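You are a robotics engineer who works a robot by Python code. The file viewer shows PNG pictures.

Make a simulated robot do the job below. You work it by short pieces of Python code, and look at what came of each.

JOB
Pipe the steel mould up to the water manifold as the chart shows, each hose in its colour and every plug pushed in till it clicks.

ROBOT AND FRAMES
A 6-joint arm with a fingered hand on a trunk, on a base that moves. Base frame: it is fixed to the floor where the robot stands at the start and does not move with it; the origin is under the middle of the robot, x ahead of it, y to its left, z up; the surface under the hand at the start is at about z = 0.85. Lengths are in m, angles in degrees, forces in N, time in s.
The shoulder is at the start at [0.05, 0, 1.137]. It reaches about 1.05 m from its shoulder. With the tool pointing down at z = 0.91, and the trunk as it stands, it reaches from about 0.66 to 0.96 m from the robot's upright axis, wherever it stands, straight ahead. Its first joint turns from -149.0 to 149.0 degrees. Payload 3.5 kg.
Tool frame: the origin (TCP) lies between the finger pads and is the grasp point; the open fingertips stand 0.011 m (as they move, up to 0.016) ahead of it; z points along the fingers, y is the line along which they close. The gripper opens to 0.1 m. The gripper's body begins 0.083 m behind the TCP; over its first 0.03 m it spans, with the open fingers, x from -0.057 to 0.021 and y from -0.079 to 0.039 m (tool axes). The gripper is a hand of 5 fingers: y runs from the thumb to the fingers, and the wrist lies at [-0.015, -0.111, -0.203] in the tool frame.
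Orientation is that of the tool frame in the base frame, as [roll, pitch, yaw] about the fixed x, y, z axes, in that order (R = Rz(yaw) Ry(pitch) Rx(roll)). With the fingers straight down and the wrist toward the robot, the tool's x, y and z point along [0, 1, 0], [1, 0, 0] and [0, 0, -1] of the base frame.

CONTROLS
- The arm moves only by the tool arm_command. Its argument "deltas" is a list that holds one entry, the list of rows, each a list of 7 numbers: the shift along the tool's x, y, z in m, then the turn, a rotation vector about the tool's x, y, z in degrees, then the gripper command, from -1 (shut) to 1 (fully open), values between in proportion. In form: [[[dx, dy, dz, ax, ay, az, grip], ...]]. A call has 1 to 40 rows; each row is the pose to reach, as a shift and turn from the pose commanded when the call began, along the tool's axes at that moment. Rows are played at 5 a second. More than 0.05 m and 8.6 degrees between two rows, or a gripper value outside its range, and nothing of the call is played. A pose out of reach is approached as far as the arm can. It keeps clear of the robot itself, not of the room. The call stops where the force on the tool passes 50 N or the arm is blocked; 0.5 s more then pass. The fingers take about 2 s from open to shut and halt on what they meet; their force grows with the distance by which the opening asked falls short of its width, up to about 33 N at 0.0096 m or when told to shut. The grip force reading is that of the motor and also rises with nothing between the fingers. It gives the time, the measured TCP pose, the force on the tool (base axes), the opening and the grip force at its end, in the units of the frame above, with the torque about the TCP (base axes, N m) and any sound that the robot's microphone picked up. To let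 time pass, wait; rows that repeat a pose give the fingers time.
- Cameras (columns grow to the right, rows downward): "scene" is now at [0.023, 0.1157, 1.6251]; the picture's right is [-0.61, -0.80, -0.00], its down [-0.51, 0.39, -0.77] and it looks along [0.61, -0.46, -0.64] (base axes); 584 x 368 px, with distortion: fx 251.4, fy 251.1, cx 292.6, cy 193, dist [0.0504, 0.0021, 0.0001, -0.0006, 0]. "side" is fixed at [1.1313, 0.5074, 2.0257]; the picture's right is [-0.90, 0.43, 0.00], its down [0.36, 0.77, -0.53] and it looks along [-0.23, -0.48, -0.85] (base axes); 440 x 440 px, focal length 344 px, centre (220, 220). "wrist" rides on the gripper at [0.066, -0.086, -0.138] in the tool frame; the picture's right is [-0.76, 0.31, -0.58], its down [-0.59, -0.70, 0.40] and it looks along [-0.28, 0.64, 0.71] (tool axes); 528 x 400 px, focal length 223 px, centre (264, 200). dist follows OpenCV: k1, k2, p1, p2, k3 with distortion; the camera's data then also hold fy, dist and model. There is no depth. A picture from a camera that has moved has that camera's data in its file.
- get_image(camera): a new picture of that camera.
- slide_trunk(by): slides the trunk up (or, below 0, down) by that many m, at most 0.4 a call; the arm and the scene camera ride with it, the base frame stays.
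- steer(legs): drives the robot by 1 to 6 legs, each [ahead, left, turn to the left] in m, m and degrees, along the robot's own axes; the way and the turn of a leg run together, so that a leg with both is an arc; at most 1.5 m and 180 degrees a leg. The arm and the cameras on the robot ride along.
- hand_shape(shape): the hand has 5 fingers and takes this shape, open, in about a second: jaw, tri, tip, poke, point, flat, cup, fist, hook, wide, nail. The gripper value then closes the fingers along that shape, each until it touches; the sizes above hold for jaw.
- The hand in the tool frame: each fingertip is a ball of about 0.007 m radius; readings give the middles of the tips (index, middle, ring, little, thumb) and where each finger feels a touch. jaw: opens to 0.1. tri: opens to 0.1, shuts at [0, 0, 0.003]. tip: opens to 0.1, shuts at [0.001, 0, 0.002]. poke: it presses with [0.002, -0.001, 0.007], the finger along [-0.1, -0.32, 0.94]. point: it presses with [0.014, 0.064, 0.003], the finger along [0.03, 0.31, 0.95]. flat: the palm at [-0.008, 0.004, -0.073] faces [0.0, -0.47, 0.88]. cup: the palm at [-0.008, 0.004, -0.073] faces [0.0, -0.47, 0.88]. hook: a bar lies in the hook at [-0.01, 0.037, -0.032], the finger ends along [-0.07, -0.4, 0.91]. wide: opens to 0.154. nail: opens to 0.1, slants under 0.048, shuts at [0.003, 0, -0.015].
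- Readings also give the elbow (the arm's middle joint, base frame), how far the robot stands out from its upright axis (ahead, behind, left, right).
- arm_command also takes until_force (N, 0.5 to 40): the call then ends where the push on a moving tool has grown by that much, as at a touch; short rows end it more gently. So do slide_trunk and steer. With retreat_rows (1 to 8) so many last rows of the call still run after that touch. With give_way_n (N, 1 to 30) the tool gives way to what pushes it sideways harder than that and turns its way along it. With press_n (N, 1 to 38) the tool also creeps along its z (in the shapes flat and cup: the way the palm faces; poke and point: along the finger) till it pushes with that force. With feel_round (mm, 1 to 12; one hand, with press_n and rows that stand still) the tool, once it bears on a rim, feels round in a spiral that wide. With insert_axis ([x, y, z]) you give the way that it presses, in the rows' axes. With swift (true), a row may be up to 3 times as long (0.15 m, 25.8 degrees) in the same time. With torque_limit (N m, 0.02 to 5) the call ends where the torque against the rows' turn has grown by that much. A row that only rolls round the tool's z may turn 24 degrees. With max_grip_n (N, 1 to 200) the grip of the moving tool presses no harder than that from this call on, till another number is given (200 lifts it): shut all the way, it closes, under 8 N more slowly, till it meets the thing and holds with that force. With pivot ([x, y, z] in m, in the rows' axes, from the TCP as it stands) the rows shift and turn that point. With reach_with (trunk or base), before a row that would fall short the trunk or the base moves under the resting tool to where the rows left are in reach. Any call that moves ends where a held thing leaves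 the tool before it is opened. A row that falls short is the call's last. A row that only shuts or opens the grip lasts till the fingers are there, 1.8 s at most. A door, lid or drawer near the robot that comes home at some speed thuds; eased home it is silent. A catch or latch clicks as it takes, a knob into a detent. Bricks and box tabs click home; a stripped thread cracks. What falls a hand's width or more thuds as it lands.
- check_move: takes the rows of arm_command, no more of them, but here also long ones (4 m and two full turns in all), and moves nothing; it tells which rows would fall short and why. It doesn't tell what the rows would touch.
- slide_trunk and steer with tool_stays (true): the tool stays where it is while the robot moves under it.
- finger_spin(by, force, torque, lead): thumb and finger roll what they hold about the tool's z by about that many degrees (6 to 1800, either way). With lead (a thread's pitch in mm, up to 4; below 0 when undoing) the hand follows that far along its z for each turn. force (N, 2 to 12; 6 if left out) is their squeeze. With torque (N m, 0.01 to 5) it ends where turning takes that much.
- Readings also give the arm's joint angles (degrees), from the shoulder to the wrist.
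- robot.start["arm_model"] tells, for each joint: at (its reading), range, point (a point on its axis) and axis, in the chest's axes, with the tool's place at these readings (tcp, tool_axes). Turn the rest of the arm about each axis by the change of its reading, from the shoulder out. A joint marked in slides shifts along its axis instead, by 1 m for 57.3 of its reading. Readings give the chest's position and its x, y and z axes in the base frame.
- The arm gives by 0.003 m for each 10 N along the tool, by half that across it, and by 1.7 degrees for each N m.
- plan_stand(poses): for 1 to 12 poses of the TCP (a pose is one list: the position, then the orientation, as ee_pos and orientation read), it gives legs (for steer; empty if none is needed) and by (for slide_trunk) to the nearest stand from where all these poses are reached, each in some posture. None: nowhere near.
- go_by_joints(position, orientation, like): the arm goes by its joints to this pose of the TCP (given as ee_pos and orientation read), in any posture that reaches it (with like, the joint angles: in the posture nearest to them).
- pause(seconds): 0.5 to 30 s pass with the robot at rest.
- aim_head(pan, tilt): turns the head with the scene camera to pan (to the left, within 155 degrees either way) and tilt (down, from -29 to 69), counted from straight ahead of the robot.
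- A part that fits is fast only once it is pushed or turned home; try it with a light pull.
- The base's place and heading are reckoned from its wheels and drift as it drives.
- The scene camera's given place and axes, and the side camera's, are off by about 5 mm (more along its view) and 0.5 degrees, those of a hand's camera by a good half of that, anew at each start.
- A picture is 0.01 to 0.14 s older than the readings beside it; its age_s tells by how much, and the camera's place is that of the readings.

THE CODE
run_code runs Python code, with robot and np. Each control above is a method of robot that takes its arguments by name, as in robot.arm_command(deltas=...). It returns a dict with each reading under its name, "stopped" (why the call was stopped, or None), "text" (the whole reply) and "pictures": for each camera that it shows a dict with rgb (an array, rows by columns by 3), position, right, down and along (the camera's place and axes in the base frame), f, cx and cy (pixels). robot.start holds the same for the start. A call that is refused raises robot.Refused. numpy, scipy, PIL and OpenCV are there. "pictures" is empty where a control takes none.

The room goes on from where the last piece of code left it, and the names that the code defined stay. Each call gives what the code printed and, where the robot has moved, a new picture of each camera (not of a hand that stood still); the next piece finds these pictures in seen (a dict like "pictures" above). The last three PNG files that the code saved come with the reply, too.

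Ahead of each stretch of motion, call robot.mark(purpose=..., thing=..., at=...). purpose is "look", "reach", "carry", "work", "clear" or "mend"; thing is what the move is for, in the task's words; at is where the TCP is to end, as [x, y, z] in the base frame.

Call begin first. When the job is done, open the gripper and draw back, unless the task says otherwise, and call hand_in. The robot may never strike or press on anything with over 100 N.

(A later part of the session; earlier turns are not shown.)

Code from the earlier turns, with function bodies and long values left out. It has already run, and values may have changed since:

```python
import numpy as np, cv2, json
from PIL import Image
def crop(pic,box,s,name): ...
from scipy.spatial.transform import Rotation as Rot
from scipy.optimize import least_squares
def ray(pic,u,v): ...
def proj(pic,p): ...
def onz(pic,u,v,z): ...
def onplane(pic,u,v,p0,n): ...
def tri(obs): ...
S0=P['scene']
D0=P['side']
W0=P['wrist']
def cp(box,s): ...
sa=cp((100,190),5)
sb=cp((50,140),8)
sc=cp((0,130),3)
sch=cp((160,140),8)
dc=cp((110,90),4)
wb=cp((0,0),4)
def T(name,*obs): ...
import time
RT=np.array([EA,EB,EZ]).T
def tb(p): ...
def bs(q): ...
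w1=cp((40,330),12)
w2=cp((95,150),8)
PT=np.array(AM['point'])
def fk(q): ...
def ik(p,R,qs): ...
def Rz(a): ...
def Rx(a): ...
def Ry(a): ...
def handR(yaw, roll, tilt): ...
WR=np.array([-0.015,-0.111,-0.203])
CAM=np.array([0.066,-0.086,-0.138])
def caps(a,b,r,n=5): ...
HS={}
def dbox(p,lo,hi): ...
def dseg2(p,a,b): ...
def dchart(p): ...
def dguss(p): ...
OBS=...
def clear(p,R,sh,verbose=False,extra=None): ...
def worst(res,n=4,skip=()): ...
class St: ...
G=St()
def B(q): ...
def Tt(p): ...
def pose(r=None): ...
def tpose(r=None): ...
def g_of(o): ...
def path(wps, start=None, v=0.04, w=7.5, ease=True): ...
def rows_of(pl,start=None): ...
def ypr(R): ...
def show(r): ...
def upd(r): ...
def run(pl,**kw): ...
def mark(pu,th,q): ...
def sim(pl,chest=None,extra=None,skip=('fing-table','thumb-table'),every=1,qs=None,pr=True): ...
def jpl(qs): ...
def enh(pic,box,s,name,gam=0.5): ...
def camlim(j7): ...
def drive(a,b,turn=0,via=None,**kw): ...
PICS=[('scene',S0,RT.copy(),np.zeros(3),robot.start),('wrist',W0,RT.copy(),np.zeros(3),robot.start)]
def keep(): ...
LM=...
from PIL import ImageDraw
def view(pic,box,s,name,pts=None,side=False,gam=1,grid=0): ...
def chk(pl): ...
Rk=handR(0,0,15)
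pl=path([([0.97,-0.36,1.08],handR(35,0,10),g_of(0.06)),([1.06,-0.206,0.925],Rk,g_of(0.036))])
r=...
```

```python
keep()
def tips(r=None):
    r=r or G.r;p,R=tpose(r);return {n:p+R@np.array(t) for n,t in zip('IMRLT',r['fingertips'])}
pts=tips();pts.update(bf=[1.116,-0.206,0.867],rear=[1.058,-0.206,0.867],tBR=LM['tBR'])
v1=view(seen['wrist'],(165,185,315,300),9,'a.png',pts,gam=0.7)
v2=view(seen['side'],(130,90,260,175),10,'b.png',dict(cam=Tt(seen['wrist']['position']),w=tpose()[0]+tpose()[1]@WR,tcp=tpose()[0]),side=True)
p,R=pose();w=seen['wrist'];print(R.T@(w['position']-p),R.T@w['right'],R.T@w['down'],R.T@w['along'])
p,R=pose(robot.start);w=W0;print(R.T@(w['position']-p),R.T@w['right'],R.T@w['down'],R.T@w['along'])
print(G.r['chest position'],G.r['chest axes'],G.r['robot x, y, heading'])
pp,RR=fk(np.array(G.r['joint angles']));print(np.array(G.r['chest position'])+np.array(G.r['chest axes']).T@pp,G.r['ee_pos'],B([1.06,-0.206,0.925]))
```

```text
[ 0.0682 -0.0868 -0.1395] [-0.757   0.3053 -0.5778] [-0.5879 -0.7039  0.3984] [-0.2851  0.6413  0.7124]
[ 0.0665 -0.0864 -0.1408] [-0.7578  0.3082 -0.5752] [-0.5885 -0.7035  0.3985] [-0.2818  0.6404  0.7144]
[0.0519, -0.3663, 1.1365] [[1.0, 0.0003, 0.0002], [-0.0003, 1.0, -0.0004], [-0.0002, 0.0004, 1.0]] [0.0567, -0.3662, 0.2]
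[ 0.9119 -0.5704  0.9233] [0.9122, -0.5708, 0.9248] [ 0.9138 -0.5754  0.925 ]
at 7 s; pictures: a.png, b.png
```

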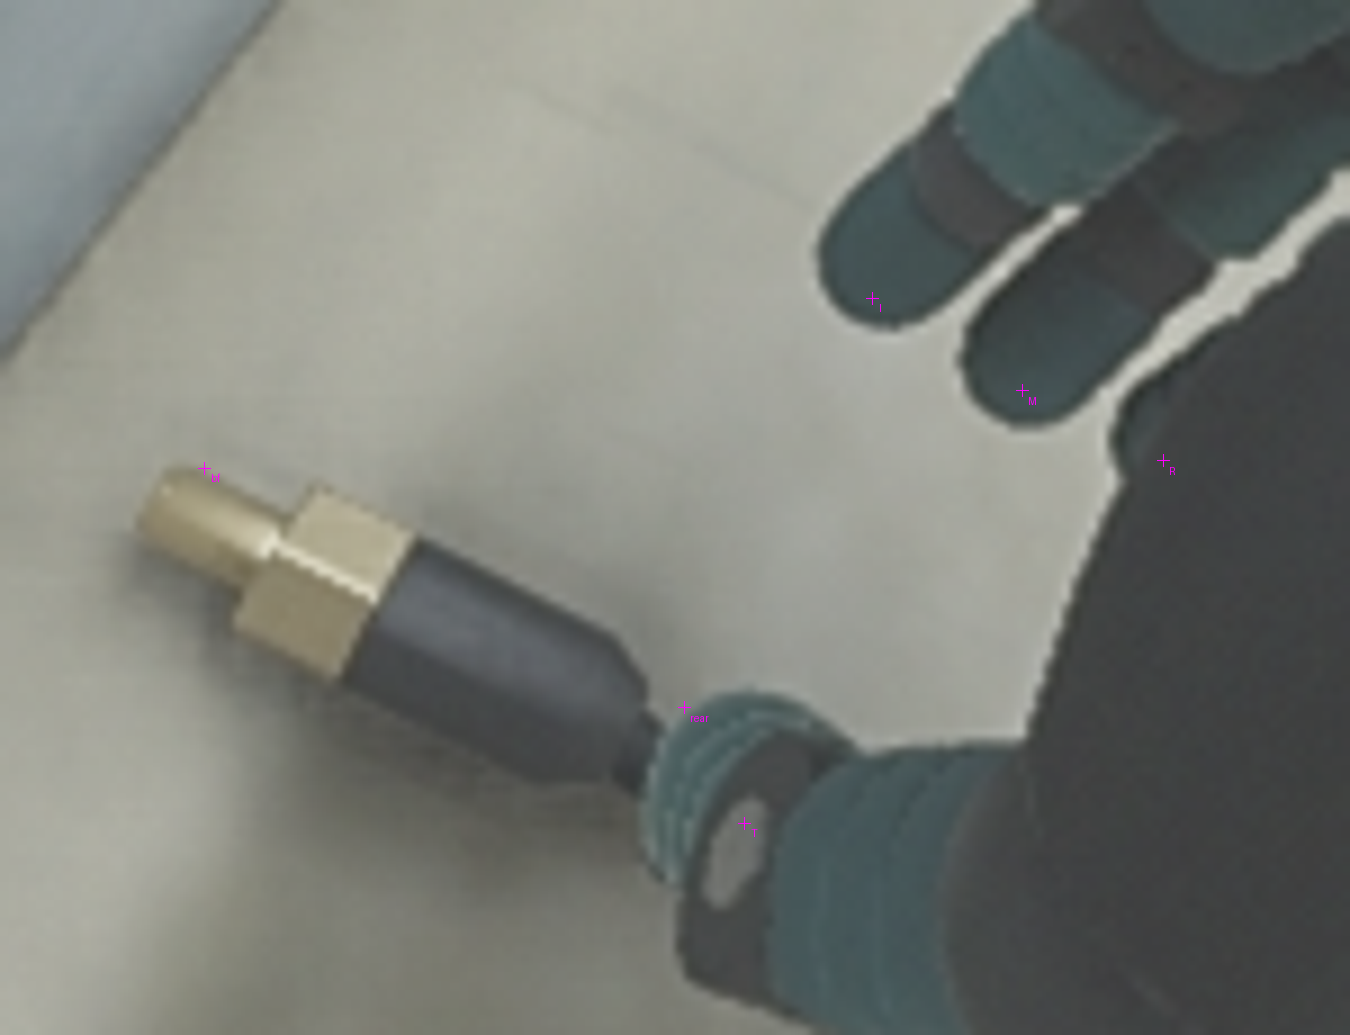

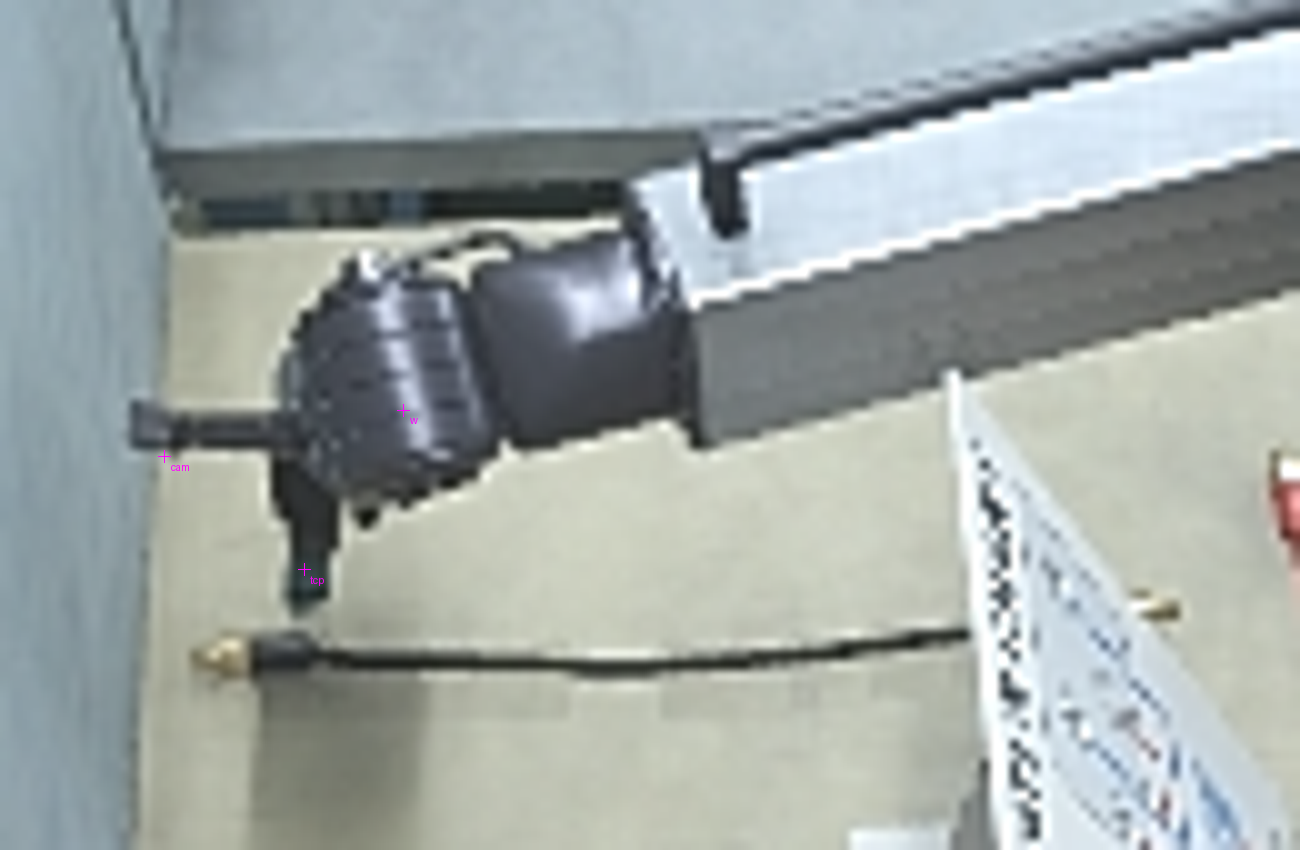

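```python
VIEWS={}   # name -> dict(pic,cam,stand,r)
OB=[]      # (view,landmark,u,v,sigma)
TOB=[]     # (view,tool point,u,v)
def addview(n,pic,cam,stand,r): VIEWS[n]=dict(pic=pic,cam=cam,stand=stand,r=r)
addview('S0',S0,'scene',0,robot.start);addview('W0',W0,'wrist',0,robot.start);addview('D0',D0,'side',0,robot.start)
addview('S1',PICS[2][1],'scene',1,PICS[2][4]);addview('W1',PICS[3][1],'wrist',1,PICS[3][4]);addview('W2',seen['wrist'],'wrist',1,G.r)
def ob(v,l,uv,s=0.6): OB.append((v,l,uv[0],uv[1],s))
s1=cp((0,160),4);w1b=cp((60,60),7)
for l,uv in dict(r1L=sa(82,466),r2L=sa(207,521),b2L=sa(349,429),b1L=sb(125,734),r1R=sa(1237,162),bn=sa(1103,136),cTL=sch(77,268),cTR=sch(1013,127),cBL=sch(229,912),cBR=sch(1100,715),mFL=sb(148,398),mFR=sb(893,283),mBL=sb(272,193),mBR=sb(920,113),pTR=sch(632,162),pTL=sch(181,222),p1=sb(412,575),p2=sb(570,549),p3=sb(721,523),p4=sb(868,497),p5=sb(423,459),p6=sb(745,409),tBR=sc(1014,71)).items(): ob('S0',l,uv)
for l,uv in dict(r1L=dc(753,888),r2L=dc(811,792),b2L=dc(746,713),b1L=dc(414,1221),r1R=dc(594,180),b2R=dc(619,85),r2R=dc(661,128),b1R=dc(366,347),bn=dc(551,244),bf=dc(157,263),cTL=dc(502,528),cTR=dc(461,149),cBL=dc(648,665),cbR=dc(420,333),mFL=dc(348,1083),mFR=dc(333,675),mBL=dc(85,1102),mBR=dc(108,686),pTR=dc(279,371),pTL=dc(279,596),tBR=dc(148,96),tFR=dc(672,72)).items(): ob('D0',l,uv)
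for l,uv in dict(r1R=wb(426,1148),b2R=w1(1098,640),r2R=w1(440,492),b1R=wb(643,583),bn=w2(108,634),bf=w2(1203,78),cTR=wb(620,330),cBR=wb(218,768),cbR=wb(582,645),pTR=wb(678,193),FA=wb(437,62),FB=wb(548,210),bfs=w2(1170,95)).items(): ob('W0',l,uv)
for l,uv in dict(cTL=s1(88,298),cTR=s1(791,172),cBL=s1(239,710),cBR=s1(869,530),cbR=s1(859,348),bn=s1(1003,450),r1R=s1(1127,489),b2R=s1(1336,495),r2R=s1(1262,565),tBR=s1(1176,86),pTR=s1(610,158),pTL=s1(296,214),p6=s1(62,342),p3=s1(68,405),mBR=s1(245,128)).items(): ob('S1',l,uv)
ob('W1','tBR',w1b(1000,762));ob('W1','bf',w1b(528,199));ob('W1','bfs',w1b(468,198))
ob('W2','bf',v1(155,497));ob('W2','bfs',v1(380,612));ob('W2','tBR',(259.5,105.0),1.5)
ft=G.r['fingertips'];TOB+=[('W2',ft[0],*v1(884,262)),('W2',ft[1],*v1(1027,362))]
wc=cp((200,120),4);ft=robot.start['fingertips'];TOB+=[('W0',ft[0],*wc(305,268)),('W0',ft[1],*wc(351,316)),('W0',ft[2],*wc(414,350))]
def camR(pic): return np.array([pic['right'],pic['down'],pic['along']]).T
def tool2cam():
    ts=[];rs=[]
    for c,pic,_,_,r in PICS:
        if c=='wrist': p,R=pose(r);ts.append(R.T@(pic['position']-p));rs.append(R.T@camR(pic))
    return np.mean(ts,0),Rot.from_matrix(rs).mean().as_matrix(),np.array(ts)
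CAL={c:np.zeros(6) for c in('scene','wrist','side')};STD={0:np.zeros(3)};L3={}
def corr(pic,c6,st=np.zeros(3),n6=np.zeros(6)):
    # returns a picture dict whose pose is in the TABLE frame
    R=camR(pic);p=pic['position']+R@(c6[:3]+n6[:3]);R=R@Rot.from_rotvec(c6[3:]+n6[3:]).as_matrix()
    M=Rz(np.degrees(st[2]))@RT.T;c0=np.array([0.9,0.3,0])
    p=Rz(np.degrees(st[2]))@(RT.T@p-c0)+c0+[st[0],st[1],0];R=M@R
    o=dict(pic);o.update(position=p,right=R[:,0],down=R[:,1],along=R[:,2]);return o
PRI=[]   # extra constraints: functions of landmark dict -> residual list
def BA(pr=True):
    tt,RR,_=tool2cam()
    ls=sorted({o[1] for o in OB});sts=sorted({v['stand'] for v in VIEWS.values()}-{0});vs=list(VIEWS)
    for l in ls:
        if l not in L3:
            oo=[(corr(VIEWS[o[0]]['pic'],CAL[VIEWS[o[0]]['cam']],STD.get(VIEWS[o[0]]['stand'],np.zeros(3))),o[2],o[3]) for o in OB if o[1]==l]
            L3[l]=tri(oo)[0] if len(oo)>1 else onplane(*oo[0],[0.927,0,0],np.array([1.,0,0]))
    x0=np.r_[np.concatenate([CAL[c] for c in CAL]),np.concatenate([STD.get(s,np.zeros(3)) for s in sts]),np.zeros(6*len(vs)),np.concatenate([L3[l] for l in ls])]
    def un(x):
        cal={c:x[6*i:6*i+6] for i,c in enumerate(CAL)};k=18
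        st={0:np.zeros(3)};st.update({s:x[k+3*i:k+3*i+3] for i,s in enumerate(sts)});k+=3*len(sts)
        nz={v:x[k+6*i:k+6*i+6] for i,v in enumerate(vs)};k+=6*len(vs)
        return cal,st,nz,{l:x[k+3*i:k+3*i+3] for i,l in enumerate(ls)}
    byv={v:[o for o in OB if o[0]==v] for v in vs};Lp={l:L3[l].copy() for l in ls}
    def f(x,det=False):
        cal,st,nz,L=un(x);res=[];D=[]
        for v in vs:
            V=VIEWS[v];pc=corr(V['pic'],cal[V['cam']],st[V['stand']],nz[v]);oo=byv[v]
            if oo:
                e=proj(pc,np.array([L[o[1]] for o in oo]))-np.array([o[2:4] for o in oo]);res.append((e/np.array([o[4] for o in oo])[:,None]).ravel())
                if det: D+=[(v,o[1],ee.round(1)) for o,ee in zip(oo,e) if np.abs(ee).max()>1.2]
            res.append(nz[v]/np.array([0.0005]*3+[0.001]*3))
        c=cal['wrist'];pc=dict(W0);Rw=RR@Rot.from_rotvec(c[3:]).as_matrix();pc.update(position=tt+RR@c[:3],right=Rw[:,0],down=Rw[:,1],along=Rw[:,2])
        e=proj(pc,np.array([o[1] for o in TOB]))-np.array([o[2:4] for o in TOB]);res.append(e.ravel()/0.9)
        if det: D.append(('tips',e.round(1).tolist()))
        for k,sg in(('scene',[.004,.004,.008,.007,.007,.007]),('side',[.004,.004,.008,.007,.007,.007]),('wrist',[.0025,.0025,.004,.005,.005,.005])): res.append(cal[k]/sg)
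        prev=np.zeros(3)
        for s in sts: res.append((st[s]-prev)/[0.01,0.01,0.008]);prev=st[s]
        for l in ls: res.append((L[l]-Lp[l])/0.2)
        for g in PRI: res.append(np.array(g(L),float).ravel())
        return D if det else np.concatenate(res)
    s=least_squares(f,x0,loss='soft_l1',f_scale=2.,x_scale=0.003,max_nfev=30);cal,st,nz,L=un(s.x)
    CAL.update(cal);STD.update(st);L3.update(L)
    for v in vs: VIEWS[v]['nz']=nz[v]
    if pr:
        print('cost',s.cost,len(s.fun));print({k:np.r_[v[:3]*1000,np.degrees(v[3:])].round(2) for k,v in cal.items()});print({k:np.r_[v[:2]*1000,np.degrees(v[2])].round(2) for k,v in st.items()});print(f(s.x,True))
PRI.append(lambda L:[(L[k][0]-L['p3'][0])/0.001 for k in('p1','p2','p4','p5','p6')]+[(L[k][2]-L['p3'][2])/0.0005 for k in('p1','p2','p4')]+[(L['p5'][2]-L['p6'][2])/0.0005,(L['FA'][2]-L['FB'][2])/0.0005,(L['FA'][0]-L['FB'][0])/0.001,(L['FA'][0]-L['pTR'][0]+0.043)/0.004])
PRI.append(lambda L:[(L[k][2]-L['tBR'][2]-0.0088)/0.001 for k in('r1L','r2L','b2L','b1L','r1R','b2R','r2R','b1R','bn','bf','bfs')]+[(L['tFR'][2]-L['tBR'][2])/0.001,(L['cTL'][2]-L['cTR'][2])/0.001,(L['pTL'][2]-L['pTR'][2])/0.001]+[(L[k][2]-L['mFL'][2])/0.001 for k in('mFR','mBL','mBR')])
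t0=time.time();BA();print(time.time()-t0);print(tool2cam()[2])
for l in L3: print(l,L3[l])
```

```text
cost 323.6842310429206 350
{'scene': array([-1.63, -2.87, -1.46,  0.12, -0.15,  0.24]), 'wrist': array([-0.47,  5.4 ,  2.81,  0.75, -0.28,  0.42]), 'side': array([-2.18,  5.29, 10.37,  0.21,  0.08, -0.1 ])}
{0: array([0., 0., 0.]), 1: array([-0.46, -1.98, -0.04])}
[('D0', 'tFR', array([  0.4, -12.5])), ('W2', 'tBR', array([ 0.1, -1.2])), ('tips', [[-0.3, 0.3], [0.8, -0.3], [1.0, 1.0], [-1.0, 0.5], [-0.7, 0.8]])]
6.170815467834473
[[ 0.0665 -0.0864 -0.1408]
 [ 0.0669 -0.0882 -0.1392]
 [ 0.0682 -0.0868 -0.1395]]
FA [0.9234 0.2437 0.978 ]
FB [0.9234 0.1324 0.9779]
b1L [0.8834 0.7744 0.8728]
b1R [ 0.8839 -0.0625  0.8728]
b2L [0.5597 0.3838 0.8725]
b2R [ 0.558  -0.4539  0.8727]
bf [ 1.1164 -0.1992  0.8723]
bfs [ 1.0913 -0.1986  0.8729]
bn [ 0.6701 -0.2003  0.8728]
cBL [0.6393 0.3272 0.8627]
cBR [ 0.6371 -0.0875  0.8675]
cTL [0.7873 0.3285 1.123 ]
cTR [ 0.7873 -0.0883  1.1226]
cbR [ 0.826  -0.0865  0.865 ]
mBL [1.0973 0.7026 1.0334]
mBR [1.0997 0.397  1.0332]
mFL [0.9223 0.7022 1.0332]
mFR [0.9245 0.3971 1.0331]
p1 [0.923  0.654  0.9067]
p2 [0.9229 0.5851 0.9067]
p3 [0.923  0.516  0.9067]
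p4 [0.923  0.4466 0.9067]
p5 [0.923  0.6201 0.9755]
p6 [0.9229 0.4813 0.9755]
pTL [0.9659 0.3209 1.0296]
pTR [0.9663 0.0877 1.03  ]
r1L [0.5833 0.5431 0.8724]
r1R [ 0.6104 -0.2945  0.8727]
r2L [0.5172 0.4615 0.8724]
r2R [ 0.5186 -0.3775  0.8727]
tBR [ 1.1381 -0.4886  0.864 ]
tFR [ 0.5111 -0.4313  0.982 ]
at 7 s; pictures: none, as the robot has not moved
```

```python
OB[:]=[o for o in OB if o[1]!='tFR'];L3.pop('tFR')
PRI[1]=lambda L:[(L[k][2]-L['tBR'][2]-0.0088)/0.001 for k in('r1L','r2L','b2L','b1L','r1R','b2R','r2R','b1R','bn','bf','bfs')]+[(L['cTL'][2]-L['cTR'][2])/0.001,(L['pTL'][2]-L['pTR'][2])/0.001]+[(L[k][2]-L['mFL'][2])/0.001 for k in('mFR','mBL','mBR')]
BA()
G.stand=1
def setframe(st):
    # table = Rz(st2)(RT^T p - c0)+c0+[st0,st1,0]
    c0=np.array([0.9,0.3,0]);M=Rz(np.degrees(st[2]));G.RT=RT@M.T;G.t=RT@(c0-M.T@(c0+[st[0],st[1],0]))
setframe(STD[1])
def C(n): # corrected picture in the table frame
    if n in('wrist','scene'): return corr(seen[n],CAL[n],STD[G.stand])
    return corr(seen[n],CAL[n])
print({l:L3[l] for l in('bf','bfs','tBR','p2','p3','p5','FA','mFL','cTL')})
w=C('wrist');zt=L3['bfs'][2]
for n,uv in dict(tip=(155,497),hexF=(275,553),hexB=(380,612),cone=(570,705),rear=(630,745),s1=(520,585),s2=(450,740),t1=(240,485),t2=(195,565)).items(): print(n,onz(w,*v1(*uv),zt))
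tt,RR,_=tool2cam();print(tt,'true cam in tool',tt+RR@CAL['wrist'][:3]);print(tpose()[0])
```

```text
cost 17.39426044380221 344
{'scene': array([ 1.19,  0.11, -6.73, -0.08, -0.06,  0.2 ]), 'wrist': array([-0.67,  3.21,  4.  ,  0.02, -0.23, -0.04]), 'side': array([-1.27,  0.02, -0.4 , -0.18,  0.01, -0.08])}
{0: array([0., 0., 0.]), 1: array([ 2.31, -4.33, -0.08])}
[('tips', [[-0.3, 0.1], [0.7, -0.4], [1.2, 0.5], [-0.8, 0.0], [-0.5, 0.6]])]
{'bf': array([ 1.1197, -0.2054,  0.8612]), 'bfs': array([ 1.0935, -0.2049,  0.8619]), 'tBR': array([ 1.142 , -0.4965,  0.8528]), 'p2': array([0.9254, 0.5888, 0.8959]), 'p3': array([0.9254, 0.519 , 0.8959]), 'p5': array([0.9255, 0.6241, 0.9657]), 'FA': array([0.9247, 0.2407, 0.9662]), 'mFL': array([0.9242, 0.7067, 1.0245]), 'cTL': array([0.7865, 0.3279, 1.1176])}
tip [ 1.1198 -0.205   0.8619]
hexF [ 1.106  -0.2054  0.8619]
hexB [ 1.0933 -0.2047  0.8619]
cone [ 1.0706 -0.2049  0.8619]
rear [ 1.0629 -0.2038  0.8619]
s1 [ 1.0813 -0.2145  0.8619]
s2 [ 1.0804 -0.1958  0.8619]
t1 [ 1.113  -0.2104  0.8619]
t2 [ 1.1124 -0.2004  0.8619]
[ 0.0672 -0.0871 -0.1398] true cam in tool [ 0.0647 -0.087  -0.1353]
[ 1.0585 -0.2068  0.9248]
at 7 s; pictures: none, as the robot has not moved
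```

```python
ZT=0.853
OBS['table']=lambda p:p[:,2]-ZT
mark('reach','black hose',[1.083,-0.205,0.866])
pl=path([([1.08,-0.205,0.89],Rk),([1.083,-0.205,0.865],Rk)],v=0.012)
r=run(pl,until_force=2.0);print(r['text'])
keep();v1=view(C('wrist') if False else seen['wrist'],(190,170,330,290),8,'a.png',gam=0.7)
```

```text
t 10.1 stop None TCP(table) [ 1.0807 -0.2076  0.8645] yaw/roll/tilt [ 0.1  0.1 15. ] F [-0.5 -0.3  1.2] open 0.0351 gf 0.1 q [6.0, 84.4, 0.0, 19.3, -39.8, -83.3, 114.5]
   touch [None, None, [-0.0315, 0.027, 0.0078], None, None]
   joints allow a turn about the tool's z of [0.0, -170.0]
clock: 10.1
ee_pos: [0.9327, -0.5795, 0.8645]
orientation: [179.9, -15.0, -21.0]
force: [-0.6, -0.1, 1.2]
torque: [-0.01, 0.03, 0.01]
opening: 0.0351
gripper_force: 0.1
shape: jaw
fingertips: [[0.0064, 0.0246, 0.0041], [-0.0111, 0.0247, 0.0041], [-0.0269, 0.0243, -0.0001], [-0.0428, 0.0287, -0.0119], [-0.0004, -0.0262, 0.0032]]
touch: [-, -, [-0.0315, 0.027, 0.0078], -, -]
joint angles: [6.0, 84.4, 0.0, 19.3, -39.8, -83.3, 114.5]
elbow: [0.8103, -0.4451, 1.0685]
joints allow a turn about the tool's z of: [0.0, -170.0]
trunk travel left (down, up): [-0.632, 0.078]
robot x, y, heading: [0.0567, -0.3662, 0.2]
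stands out: [0.96, 0.312, 0.31, 0.31]
chest position: [0.0519, -0.3663, 1.1365]
chest axes: [[1.0, 0.0003, 0.0002], [-0.0003, 1.0, -0.0004], [-0.0002, 0.0004, 1.0]]
head pan, tilt: [-37.3, 39.9]
at 10 s; pictures: scene, wrist, side, a.png
```

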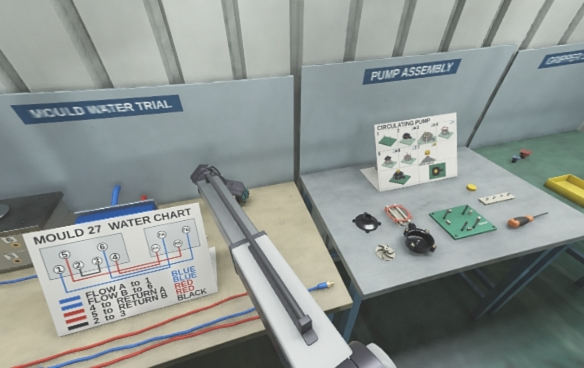

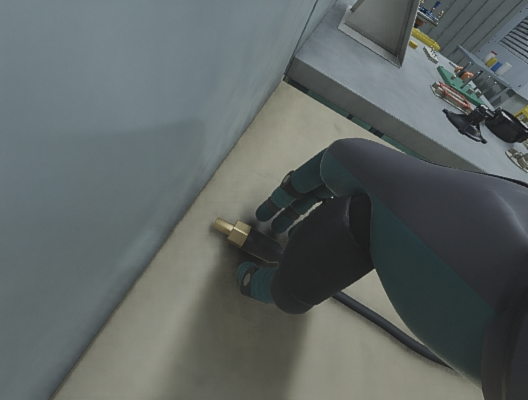

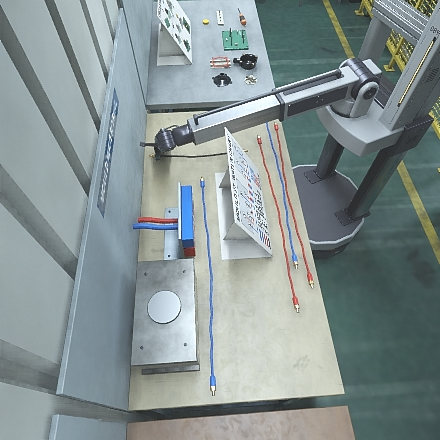

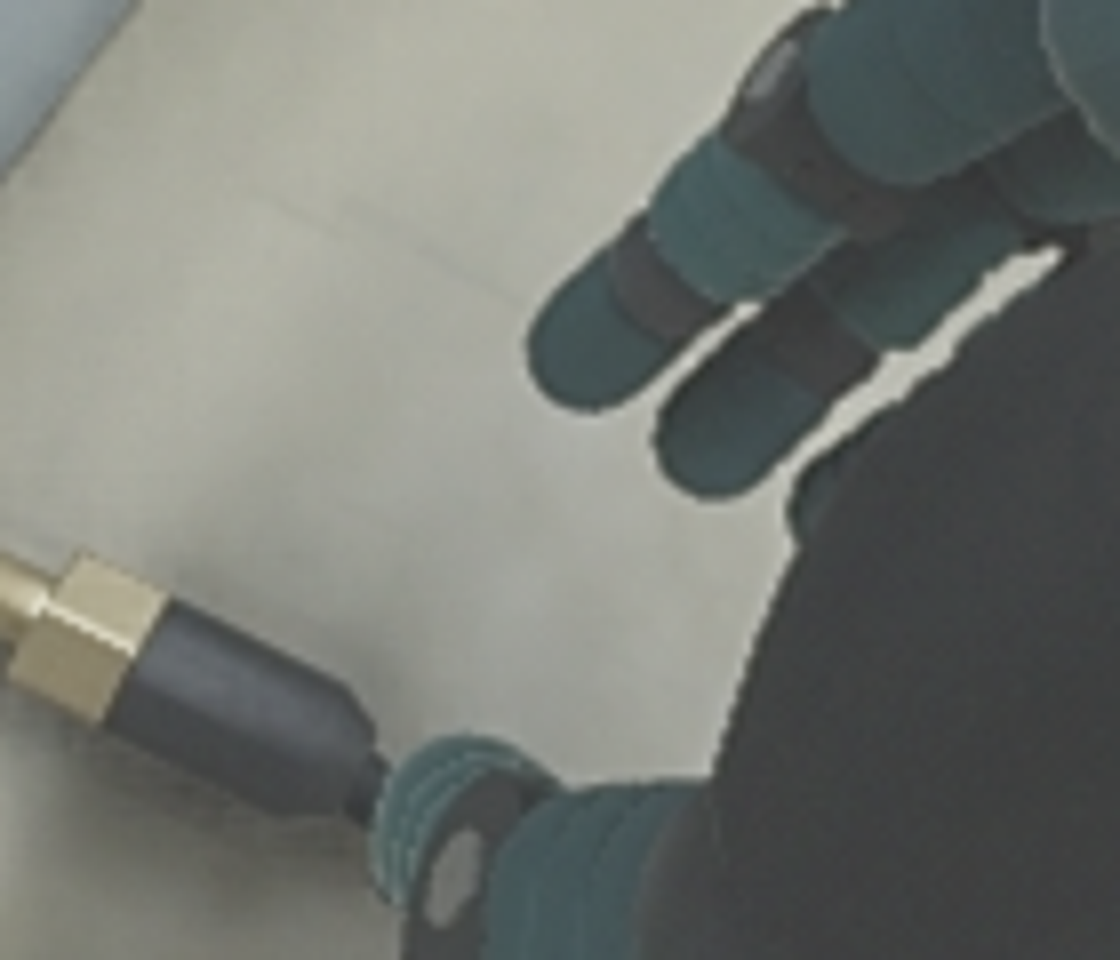

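```python
del PICS[-2:]
keep();print(list(G.r['pictures']))
addview('W3',seen['wrist'],'wrist',1,G.r)
print('cam shift',(seen['wrist']['position']-VIEWS['W2']['pic']['position'])@G.RT, tool2cam()[2])
def wtool():
    tt,RR,_=tool2cam();c=CAL['wrist'];pc=dict(W0);Rw=RR@Rot.from_rotvec(c[3:]).as_matrix();pc.update(position=tt+RR@c[:3],right=Rw[:,0],down=Rw[:,1],along=Rw[:,2]);return pc
def vw(pc,box,s,name,pts=None,gam=0.7,lines=None):
    box=[int(x) for x in box]
    im=Image.fromarray(((pc['rgb']/255.)**gam*255).astype(np.uint8)).crop(box); im=im.resize((im.width*s,im.height*s),Image.BICUBIC);d=ImageDraw.Draw(im)
    X=lambda q:(proj(pc,np.array(q,float))+0.5-box[:2])*s
    for k,q in (pts or {}).items():
        x,y=X(q);d.line([x-6,y,x+6,y],fill=(255,0,255));d.line([x,y-6,x,y+6],fill=(255,0,255));d.text((x+6,y+4),str(k),fill=(255,0,255))
    for l in lines or []: d.line([tuple(z) for z in X(l)],fill=(0,255,0))
    im.save(name);return cp(box[:2],s)
w=wtool();w['rgb']=seen['wrist']['rgb']
v1=vw(w,(195,180,315,300),9,'a.png',dict(zip('IMRLT',G.r['fingertips'])),lines=[[Ry(-15)@np.array([x,0,0.0055]) for x in(-0.02,0.04)]])
```

```text
[]
cam shift [ 0.0206  0.0005 -0.0603] [[ 0.0665 -0.0864 -0.1408]
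 [ 0.0669 -0.0882 -0.1392]
 [ 0.0682 -0.0868 -0.1395]
 [ 0.0665 -0.0878 -0.1401]]
at 10 s; pictures: a.png
```

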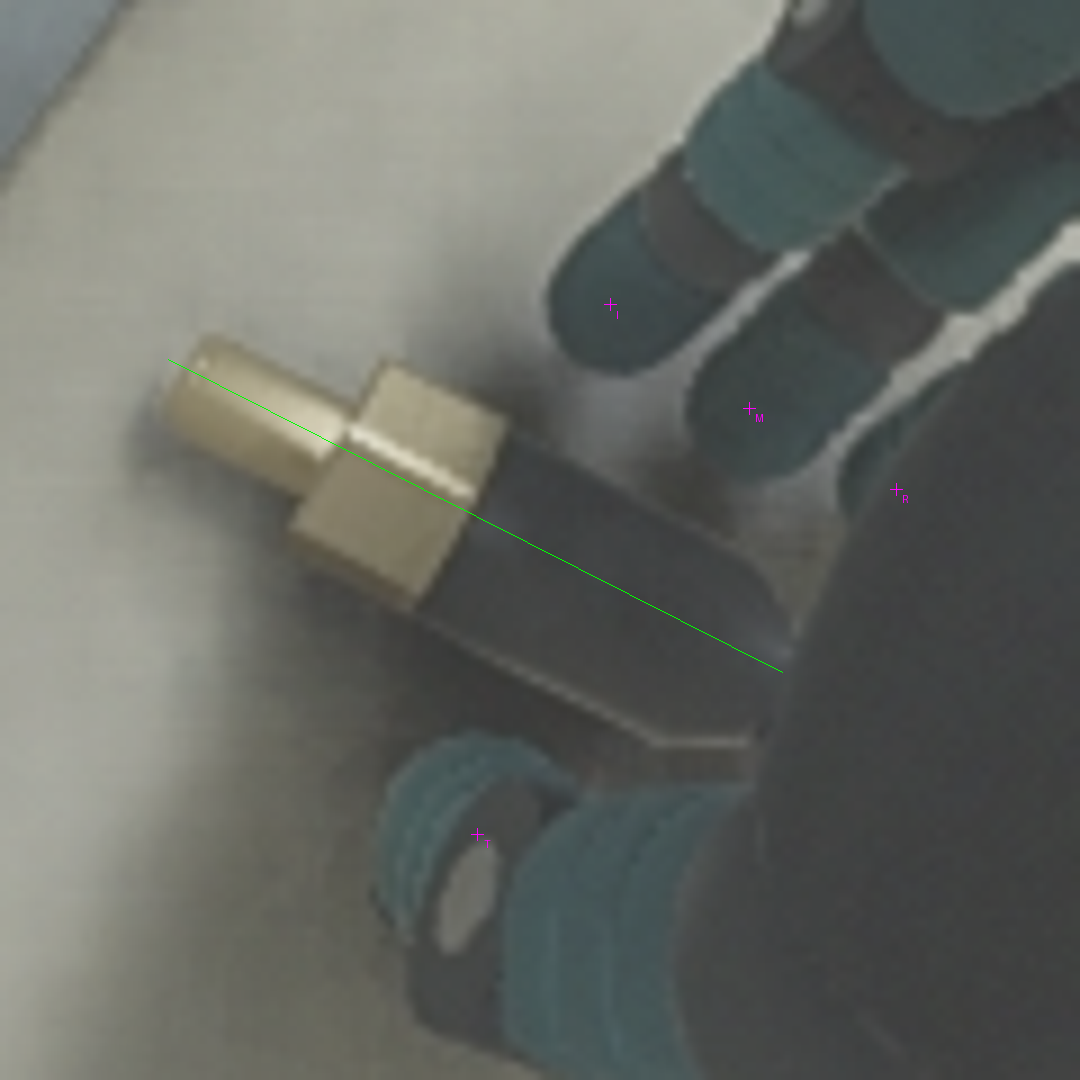

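```python
ob('W3','bf',v1(182,372));ob('W3','bfs',v1(465,518));TOB+=[('W3',G.r['fingertips'][0],*v1(615,308)),('W3',G.r['fingertips'][1],*v1(752,415))]
ZT=0.8505
PRI.append(lambda L:[(L['tBR'][2]-ZT)/0.001])
def grip(o,n=1,**kw):
    g=g_of(o);r=robot.arm_command(deltas=[[[0,0,0,0,0,0,g]]*n],**kw);G.grip=g;upd(r);print('tips',r['fingertips']);return r
mark('reach','black hose',tpose()[0])
r=grip(0.006)
p,R=tpose()
mark('carry','black hose',p+[-0.02,0,0.05])
r=run(path([(p+[-0.02,0,0.05],R)],v=0.02));print(r['fingertips'])
```

```text
t 11.4 stop None TCP(table) [ 1.0814 -0.2073  0.8666] yaw/roll/tilt [ 0.1  0.1 15. ] F [0.2 0.1 3.3] open 0.0133 gf 29.3 q [6.0, 84.4, 0.0, 19.3, -39.8, -83.3, 114.5]
   mean force [-0.05, -0.02, 2.41]
   touch [[0.0061, 0.0109, 0.0051], [-0.0094, 0.0116, 0.0047], None, None, [0.0002, -0.0049, 0.0028]]
   joints allow a turn about the tool's z of [0.0, -170.0]
tips [[0.0065, 0.0146, 0.004], [-0.0104, 0.0158, 0.0032], [-0.0264, 0.0105, -0.0001], [-0.0432, 0.0119, -0.0107], [0.0019, -0.009, 0.0009]]
t 12.7 stop stopped in row 4: the held thing left the tool; the commanded pose is now the measured one TCP(table) [ 1.0755 -0.2079  0.8878] yaw/roll/tilt [ 0.1  0.1 15. ] F [-0.2  0.2  0.4] open 0.0084 gf 0.0 q [5.9, 85.9, 0.0, 18.8, -39.7, -84.5, 113.7]
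   joints allow a turn about the tool's z of [0.0, -180.0]
   stopped in row 4 the held thing left the tool; the commanded pose is now the measured one
[[0.0066, 0.0095, 0.0029], [-0.0107, 0.0096, 0.0041], [-0.0259, 0.0106, 0.0008], [-0.0432, 0.0119, -0.0107], [-0.0001, -0.011, 0.0031]]
at 13 s; pictures: scene, wrist, side
```

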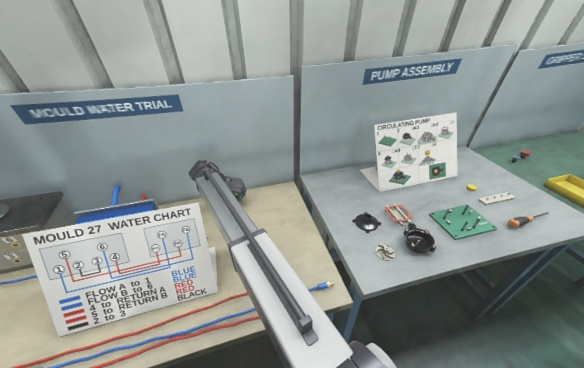

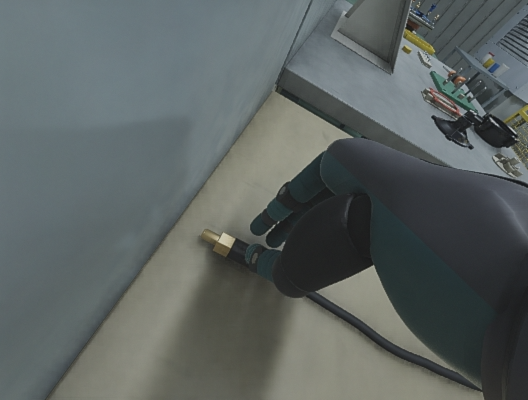

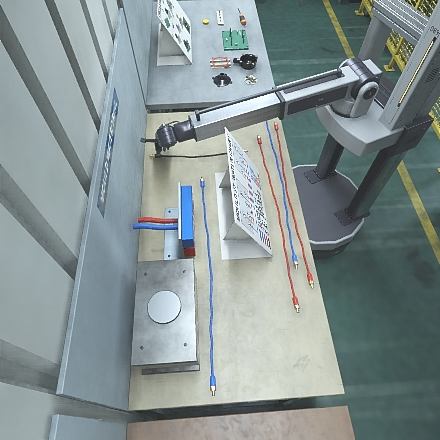

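```python
keep();addview('W4',seen['wrist'],'wrist',1,G.r)
v1=vw(C('wrist'),(180,195,300,290),9,'a.png',dict(bf=L3['bf'],bfs=L3['bfs']))
D=C('side');cam=C('wrist')['position']
v2=vw(D,(130,110,200,170),16,'b.png',dict(cam=cam,wall=[1.142,cam[1],cam[2]]),gam=0.6)
D00=corr(D0,CAL['side']);v3=vw(D00,(255,0,315,40),18,'c.png',dict(cam=corr(W0,CAL['wrist'])['position']),gam=0.6)
print([onplane(D,u,v,[1.142,0,0],np.array([1.,0,0])) for u,v in((118,5),(57,392))])
s=corr(PICS[2][1],CAL['scene'],STD[1]);print([onplane(s,u,v,[1.142,0,0],np.array([1.,0,0])) for u,v in((2,96),(291,76))])
```

```text
[array([ 1.142 , -0.4288,  1.3946]), array([1.142 , 0.8034, 1.3804])]
[array([1.142 , 0.3808, 1.3484]), array([ 1.142 , -0.4895,  1.3516])]
at 13 s; pictures: a.png, b.png, c.png
```

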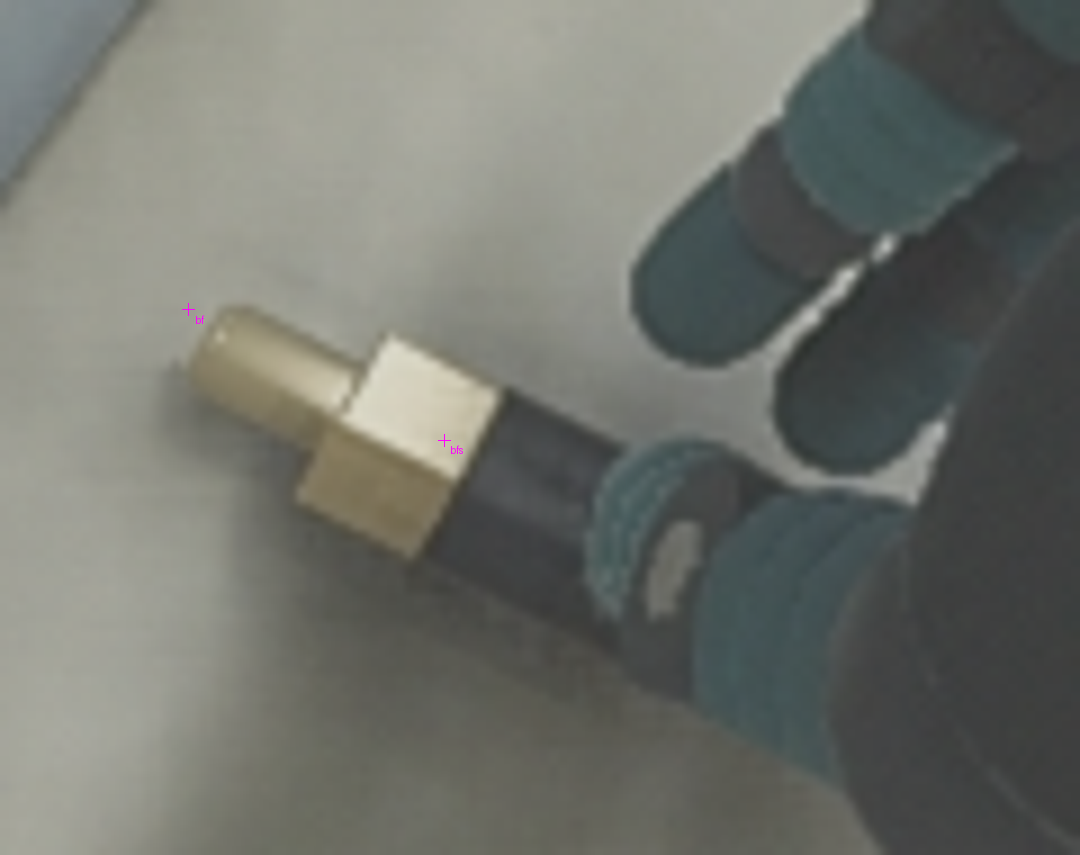

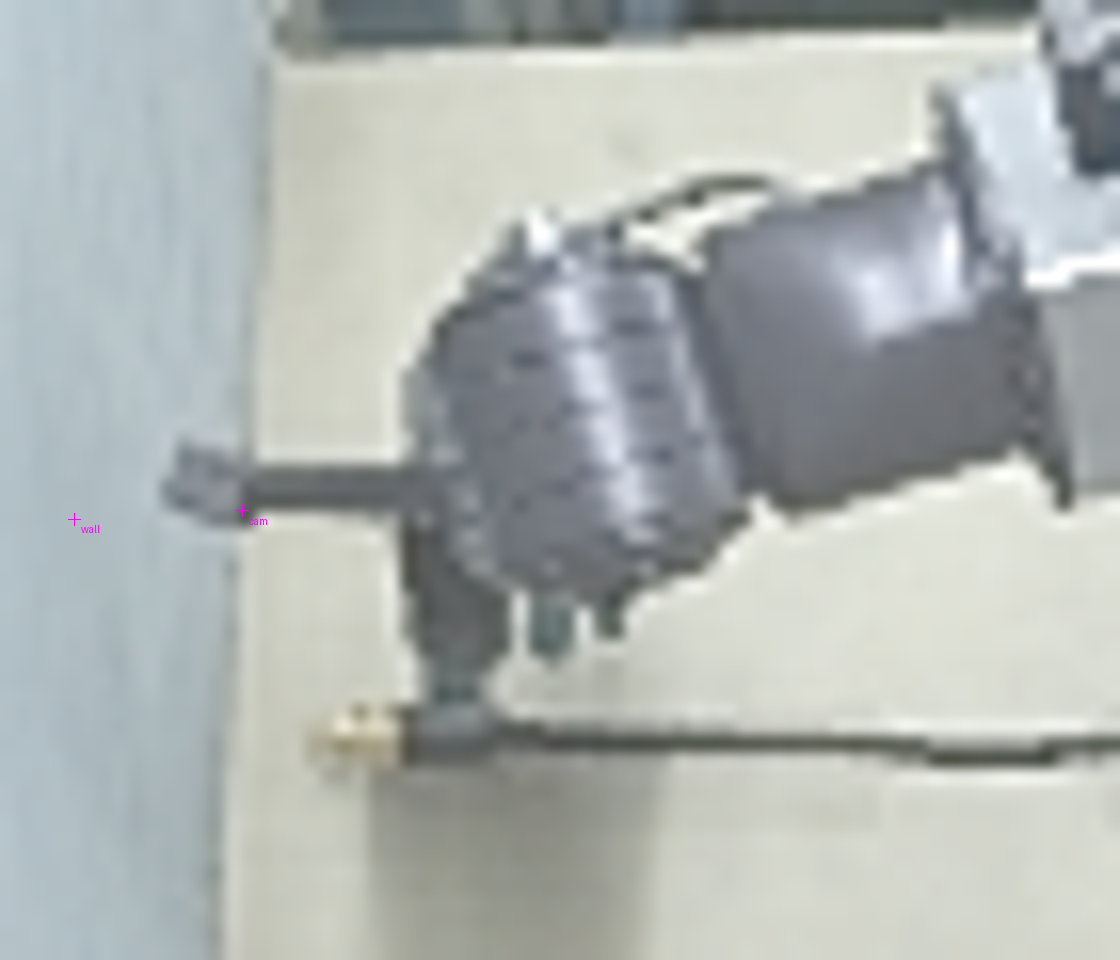

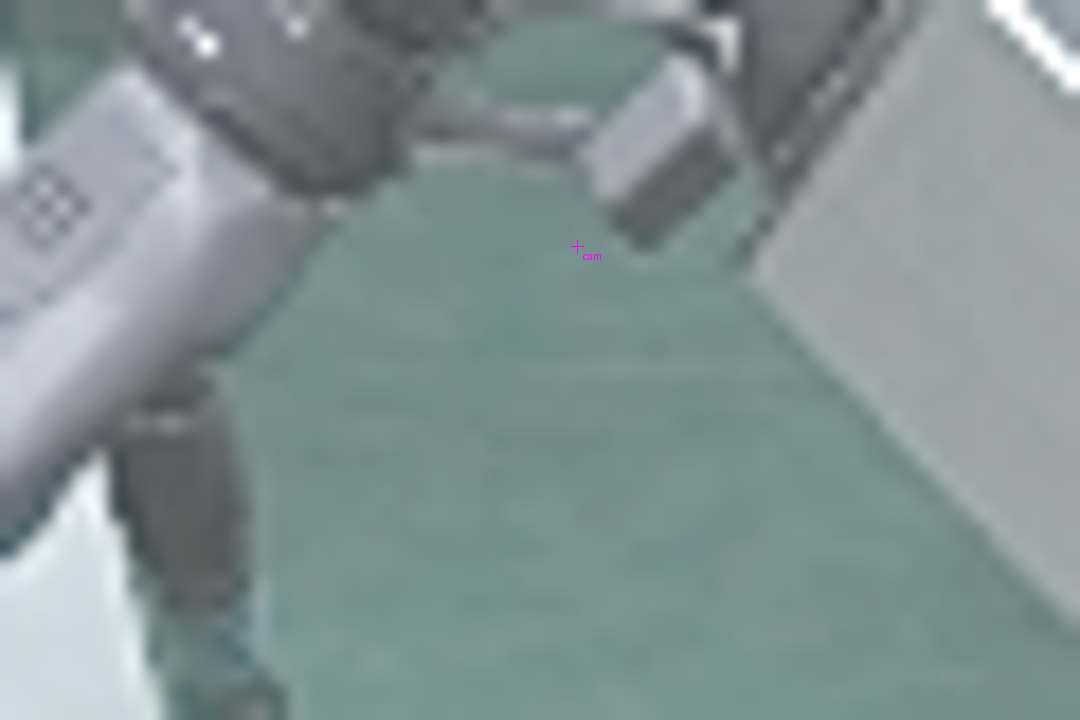

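```python
s=C('scene');v2=vw(s,(300,270,400,368),9,'b.png',{'c':[0.483,-0.4965,ZT],'c2':[0.483,-0.4965,ZT-0.035],'l1':[0.52,-0.42,0.7],'l2':[0.52,-0.42,0.5],'l3':[0.52,-0.46,0.7],'l4':[0.52,-0.46,0.5]},gam=0.5)
w=C('wrist')
print(onz(w,*v1(208,337),0.859),onz(w,*v1(465,478),0.859))
cb=np.array([0.071,-0.0975,-0.151])
HS['cam']=[(cb,0.013),(cb+0.009*np.array([0.59,0.7,-0.4]),0.011),(cb-0.009*np.array([0.59,0.7,-0.4]),0.011),(CAM,0.005)]+caps(cb,[0.01,-0.075,-0.15],0.007)
HS['fing']=sum([caps([x,0.025,-0.07],[x,0.042,-0.03],0.009)+caps([x,0.042,-0.03],[x,y,z],0.008) for x,y,z in((0.007,0.02,0.003),(-0.011,0.02,0.004),(-0.027,0.02,0),(-0.043,0.022,-0.012))],[])
HSP={k:(np.array([s[0] for s in v]),np.array([s[1] for s in v])) for k,v in HS.items()}
OBS['wall']=lambda p:1.142-p[:,0]
OBS['manif']=lambda p:np.minimum(dbox(p,[0.924,0.09,0.85],[0.965,0.314,1.0]),dbox(p,[0.963,0.083,0.85],[0.97,0.321,1.02]))
for base in((0.185,-0.327),(0.205,-0.33),(0.205,-0.36)):
  for tilt,roll in((10,2),(10,4),(12,4)):
    print(base,tilt,roll);sim([(np.array([1.079,-0.204,0.864]),handR(0,roll,tilt),0)],chest=[*base,1.1365],pr=False)
    w_=np.array([1.079,-0.204,0.864])+handR(0,roll,tilt)@WR;print('   L',np.linalg.norm(w_-(np.array([*base,1.1365])+tb([0.0512,0,0]))))
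p,R=tpose();print(Tt(G.r['chest position']),np.linalg.norm(p+R@WR-Tt(np.array(G.r['chest position'])+PT[1])))
```

```text
[ 1.1172 -0.2049  0.859 ] [ 1.0901 -0.2038  0.859 ]
(0.185, -0.327) 10 2
worst [('cam-wall', 0.0037), ('arm-chart', 0.0223), ('fing-wall', 0.0476), ('thumb-wall', 0.0493), ('palm-wall', 0.0536)]
   L 0.8304760664308011
(0.185, -0.327) 10 4
worst [('cam-wall', 0.0037), ('arm-chart', 0.018), ('fing-wall', 0.0476), ('thumb-wall', 0.0493), ('palm-wall', 0.0536)]
   L 0.8327007045175788
(0.185, -0.327) 12 4
worst [('cam-wall', 0.0095), ('arm-chart', 0.0173), ('fing-wall', 0.0475), ('thumb-wall', 0.0503), ('palm-wall', 0.0561)]
   L 0.8263016655997948
(0.205, -0.33) 10 2
worst [('cam-wall', 0.0037), ('arm-chart', 0.0248), ('fing-wall', 0.0476), ('thumb-wall', 0.0493), ('palm-wall', 0.0536)]
   L 0.8121475380229611
(0.205, -0.33) 10 4
worst [('cam-wall', 0.0037), ('arm-chart', 0.0204), ('fing-wall', 0.0476), ('thumb-wall', 0.0493), ('palm-wall', 0.0536)]
   L 0.8144468302569844
(0.205, -0.33) 12 4
worst [('cam-wall', 0.0095), ('arm-chart', 0.0195), ('fing-wall', 0.0475), ('thumb-wall', 0.0503), ('palm-wall', 0.0561)]
   L 0.808072435640358
(0.205, -0.36) 10 2
worst [('cam-wall', 0.0037), ('arm-chart', 0.0328), ('fing-wall', 0.0476), ('thumb-wall', 0.0493), ('palm-wall', 0.0536)]
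   L 0.8209761382324348
(0.205, -0.36) 10 4
worst [('cam-wall', 0.0037), ('arm-chart', 0.0291), ('fing-wall', 0.0476), ('thumb-wall', 0.0493), ('palm-wall', 0.0536)]
   L 0.8234939765644299
(0.205, -0.36) 12 4
worst [('cam-wall', 0.0095), ('arm-chart', 0.0276), ('fing-wall', 0.0475), ('thumb-wall', 0.0503), ('palm-wall', 0.0561)]
   L 0.8171853777335324
[ 0.1825 -0.3261  1.1364] 0.8081861955798688
at 13 s; pictures: b.png
```

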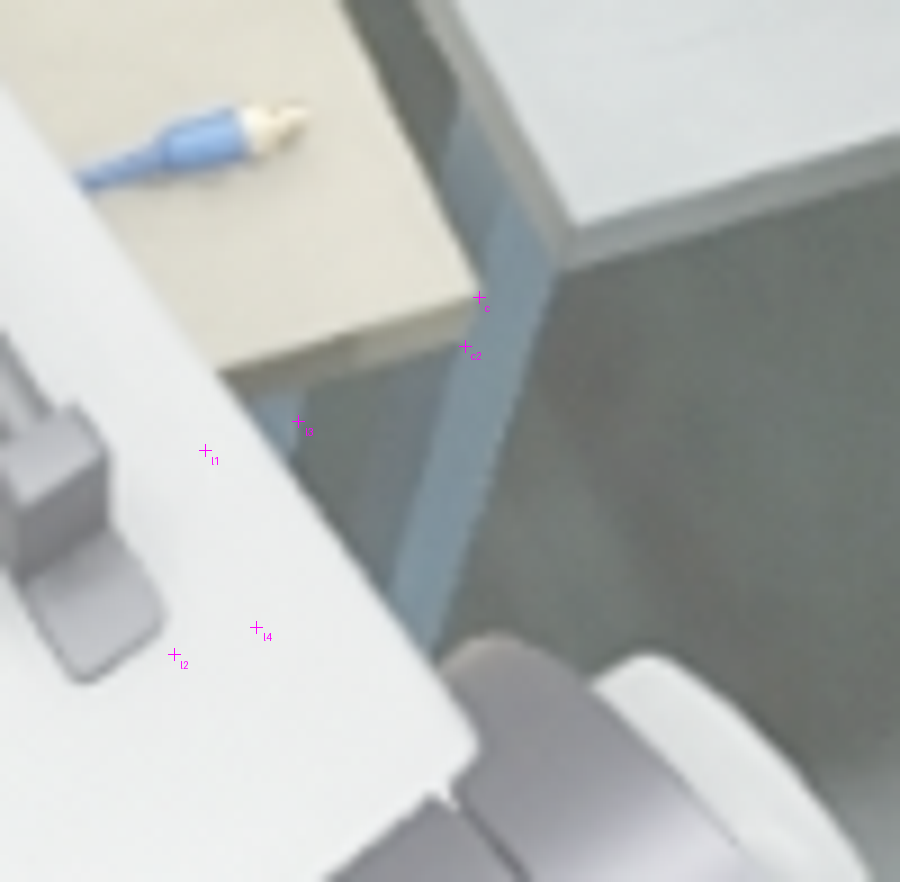

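```python
mark('mend','black hose',tpose()[0])
r=robot.steer(legs=[[float(x) for x in (Rz(-0.2)@G.RT@np.array([0.022,0.002,0]))[:2]]+[0.]],tool_stays=True);upd(r);print(Tt(r['chest position']))
Rk=handR(0,4,11)
pl=path([([1.077,-0.2045,0.886],Rk,g_of(0.03))]);pl=pl+[pl[-1]]*2
if chk(pl+[(np.array([1.079,-0.2045,0.861]),Rk,0)]):
    mark('mend','black hose',[1.079,-0.2045,0.863]);run(pl)
```

```text
t 14.0 stop None TCP(table) [ 1.0751 -0.208   0.8882] yaw/roll/tilt [ 0.1  0.1 15. ] F [-0.   0.1  0.1] open 0.0093 gf 0.1 q [5.6, 85.8, 0.0, 17.6, -39.7, -84.6, 114.0]
[ 0.2059 -0.3247  1.1364]
every row is in reach
t 14.9 stop None TCP(table) [ 1.0764 -0.2033  0.886 ] yaw/roll/tilt [-0.   3.9 11. ] F [-0.2  0.2 -0.7] open 0.0295 gf 0.1 q [4.7, 85.5, 0.0, 18.7, -42.1, -88.9, 112.0]
   mean force [0.16, 0.16, 0.08]
   joints allow a turn about the tool's z of [0.0, -180.0]
at 15 s; pictures: scene, wrist, side
```

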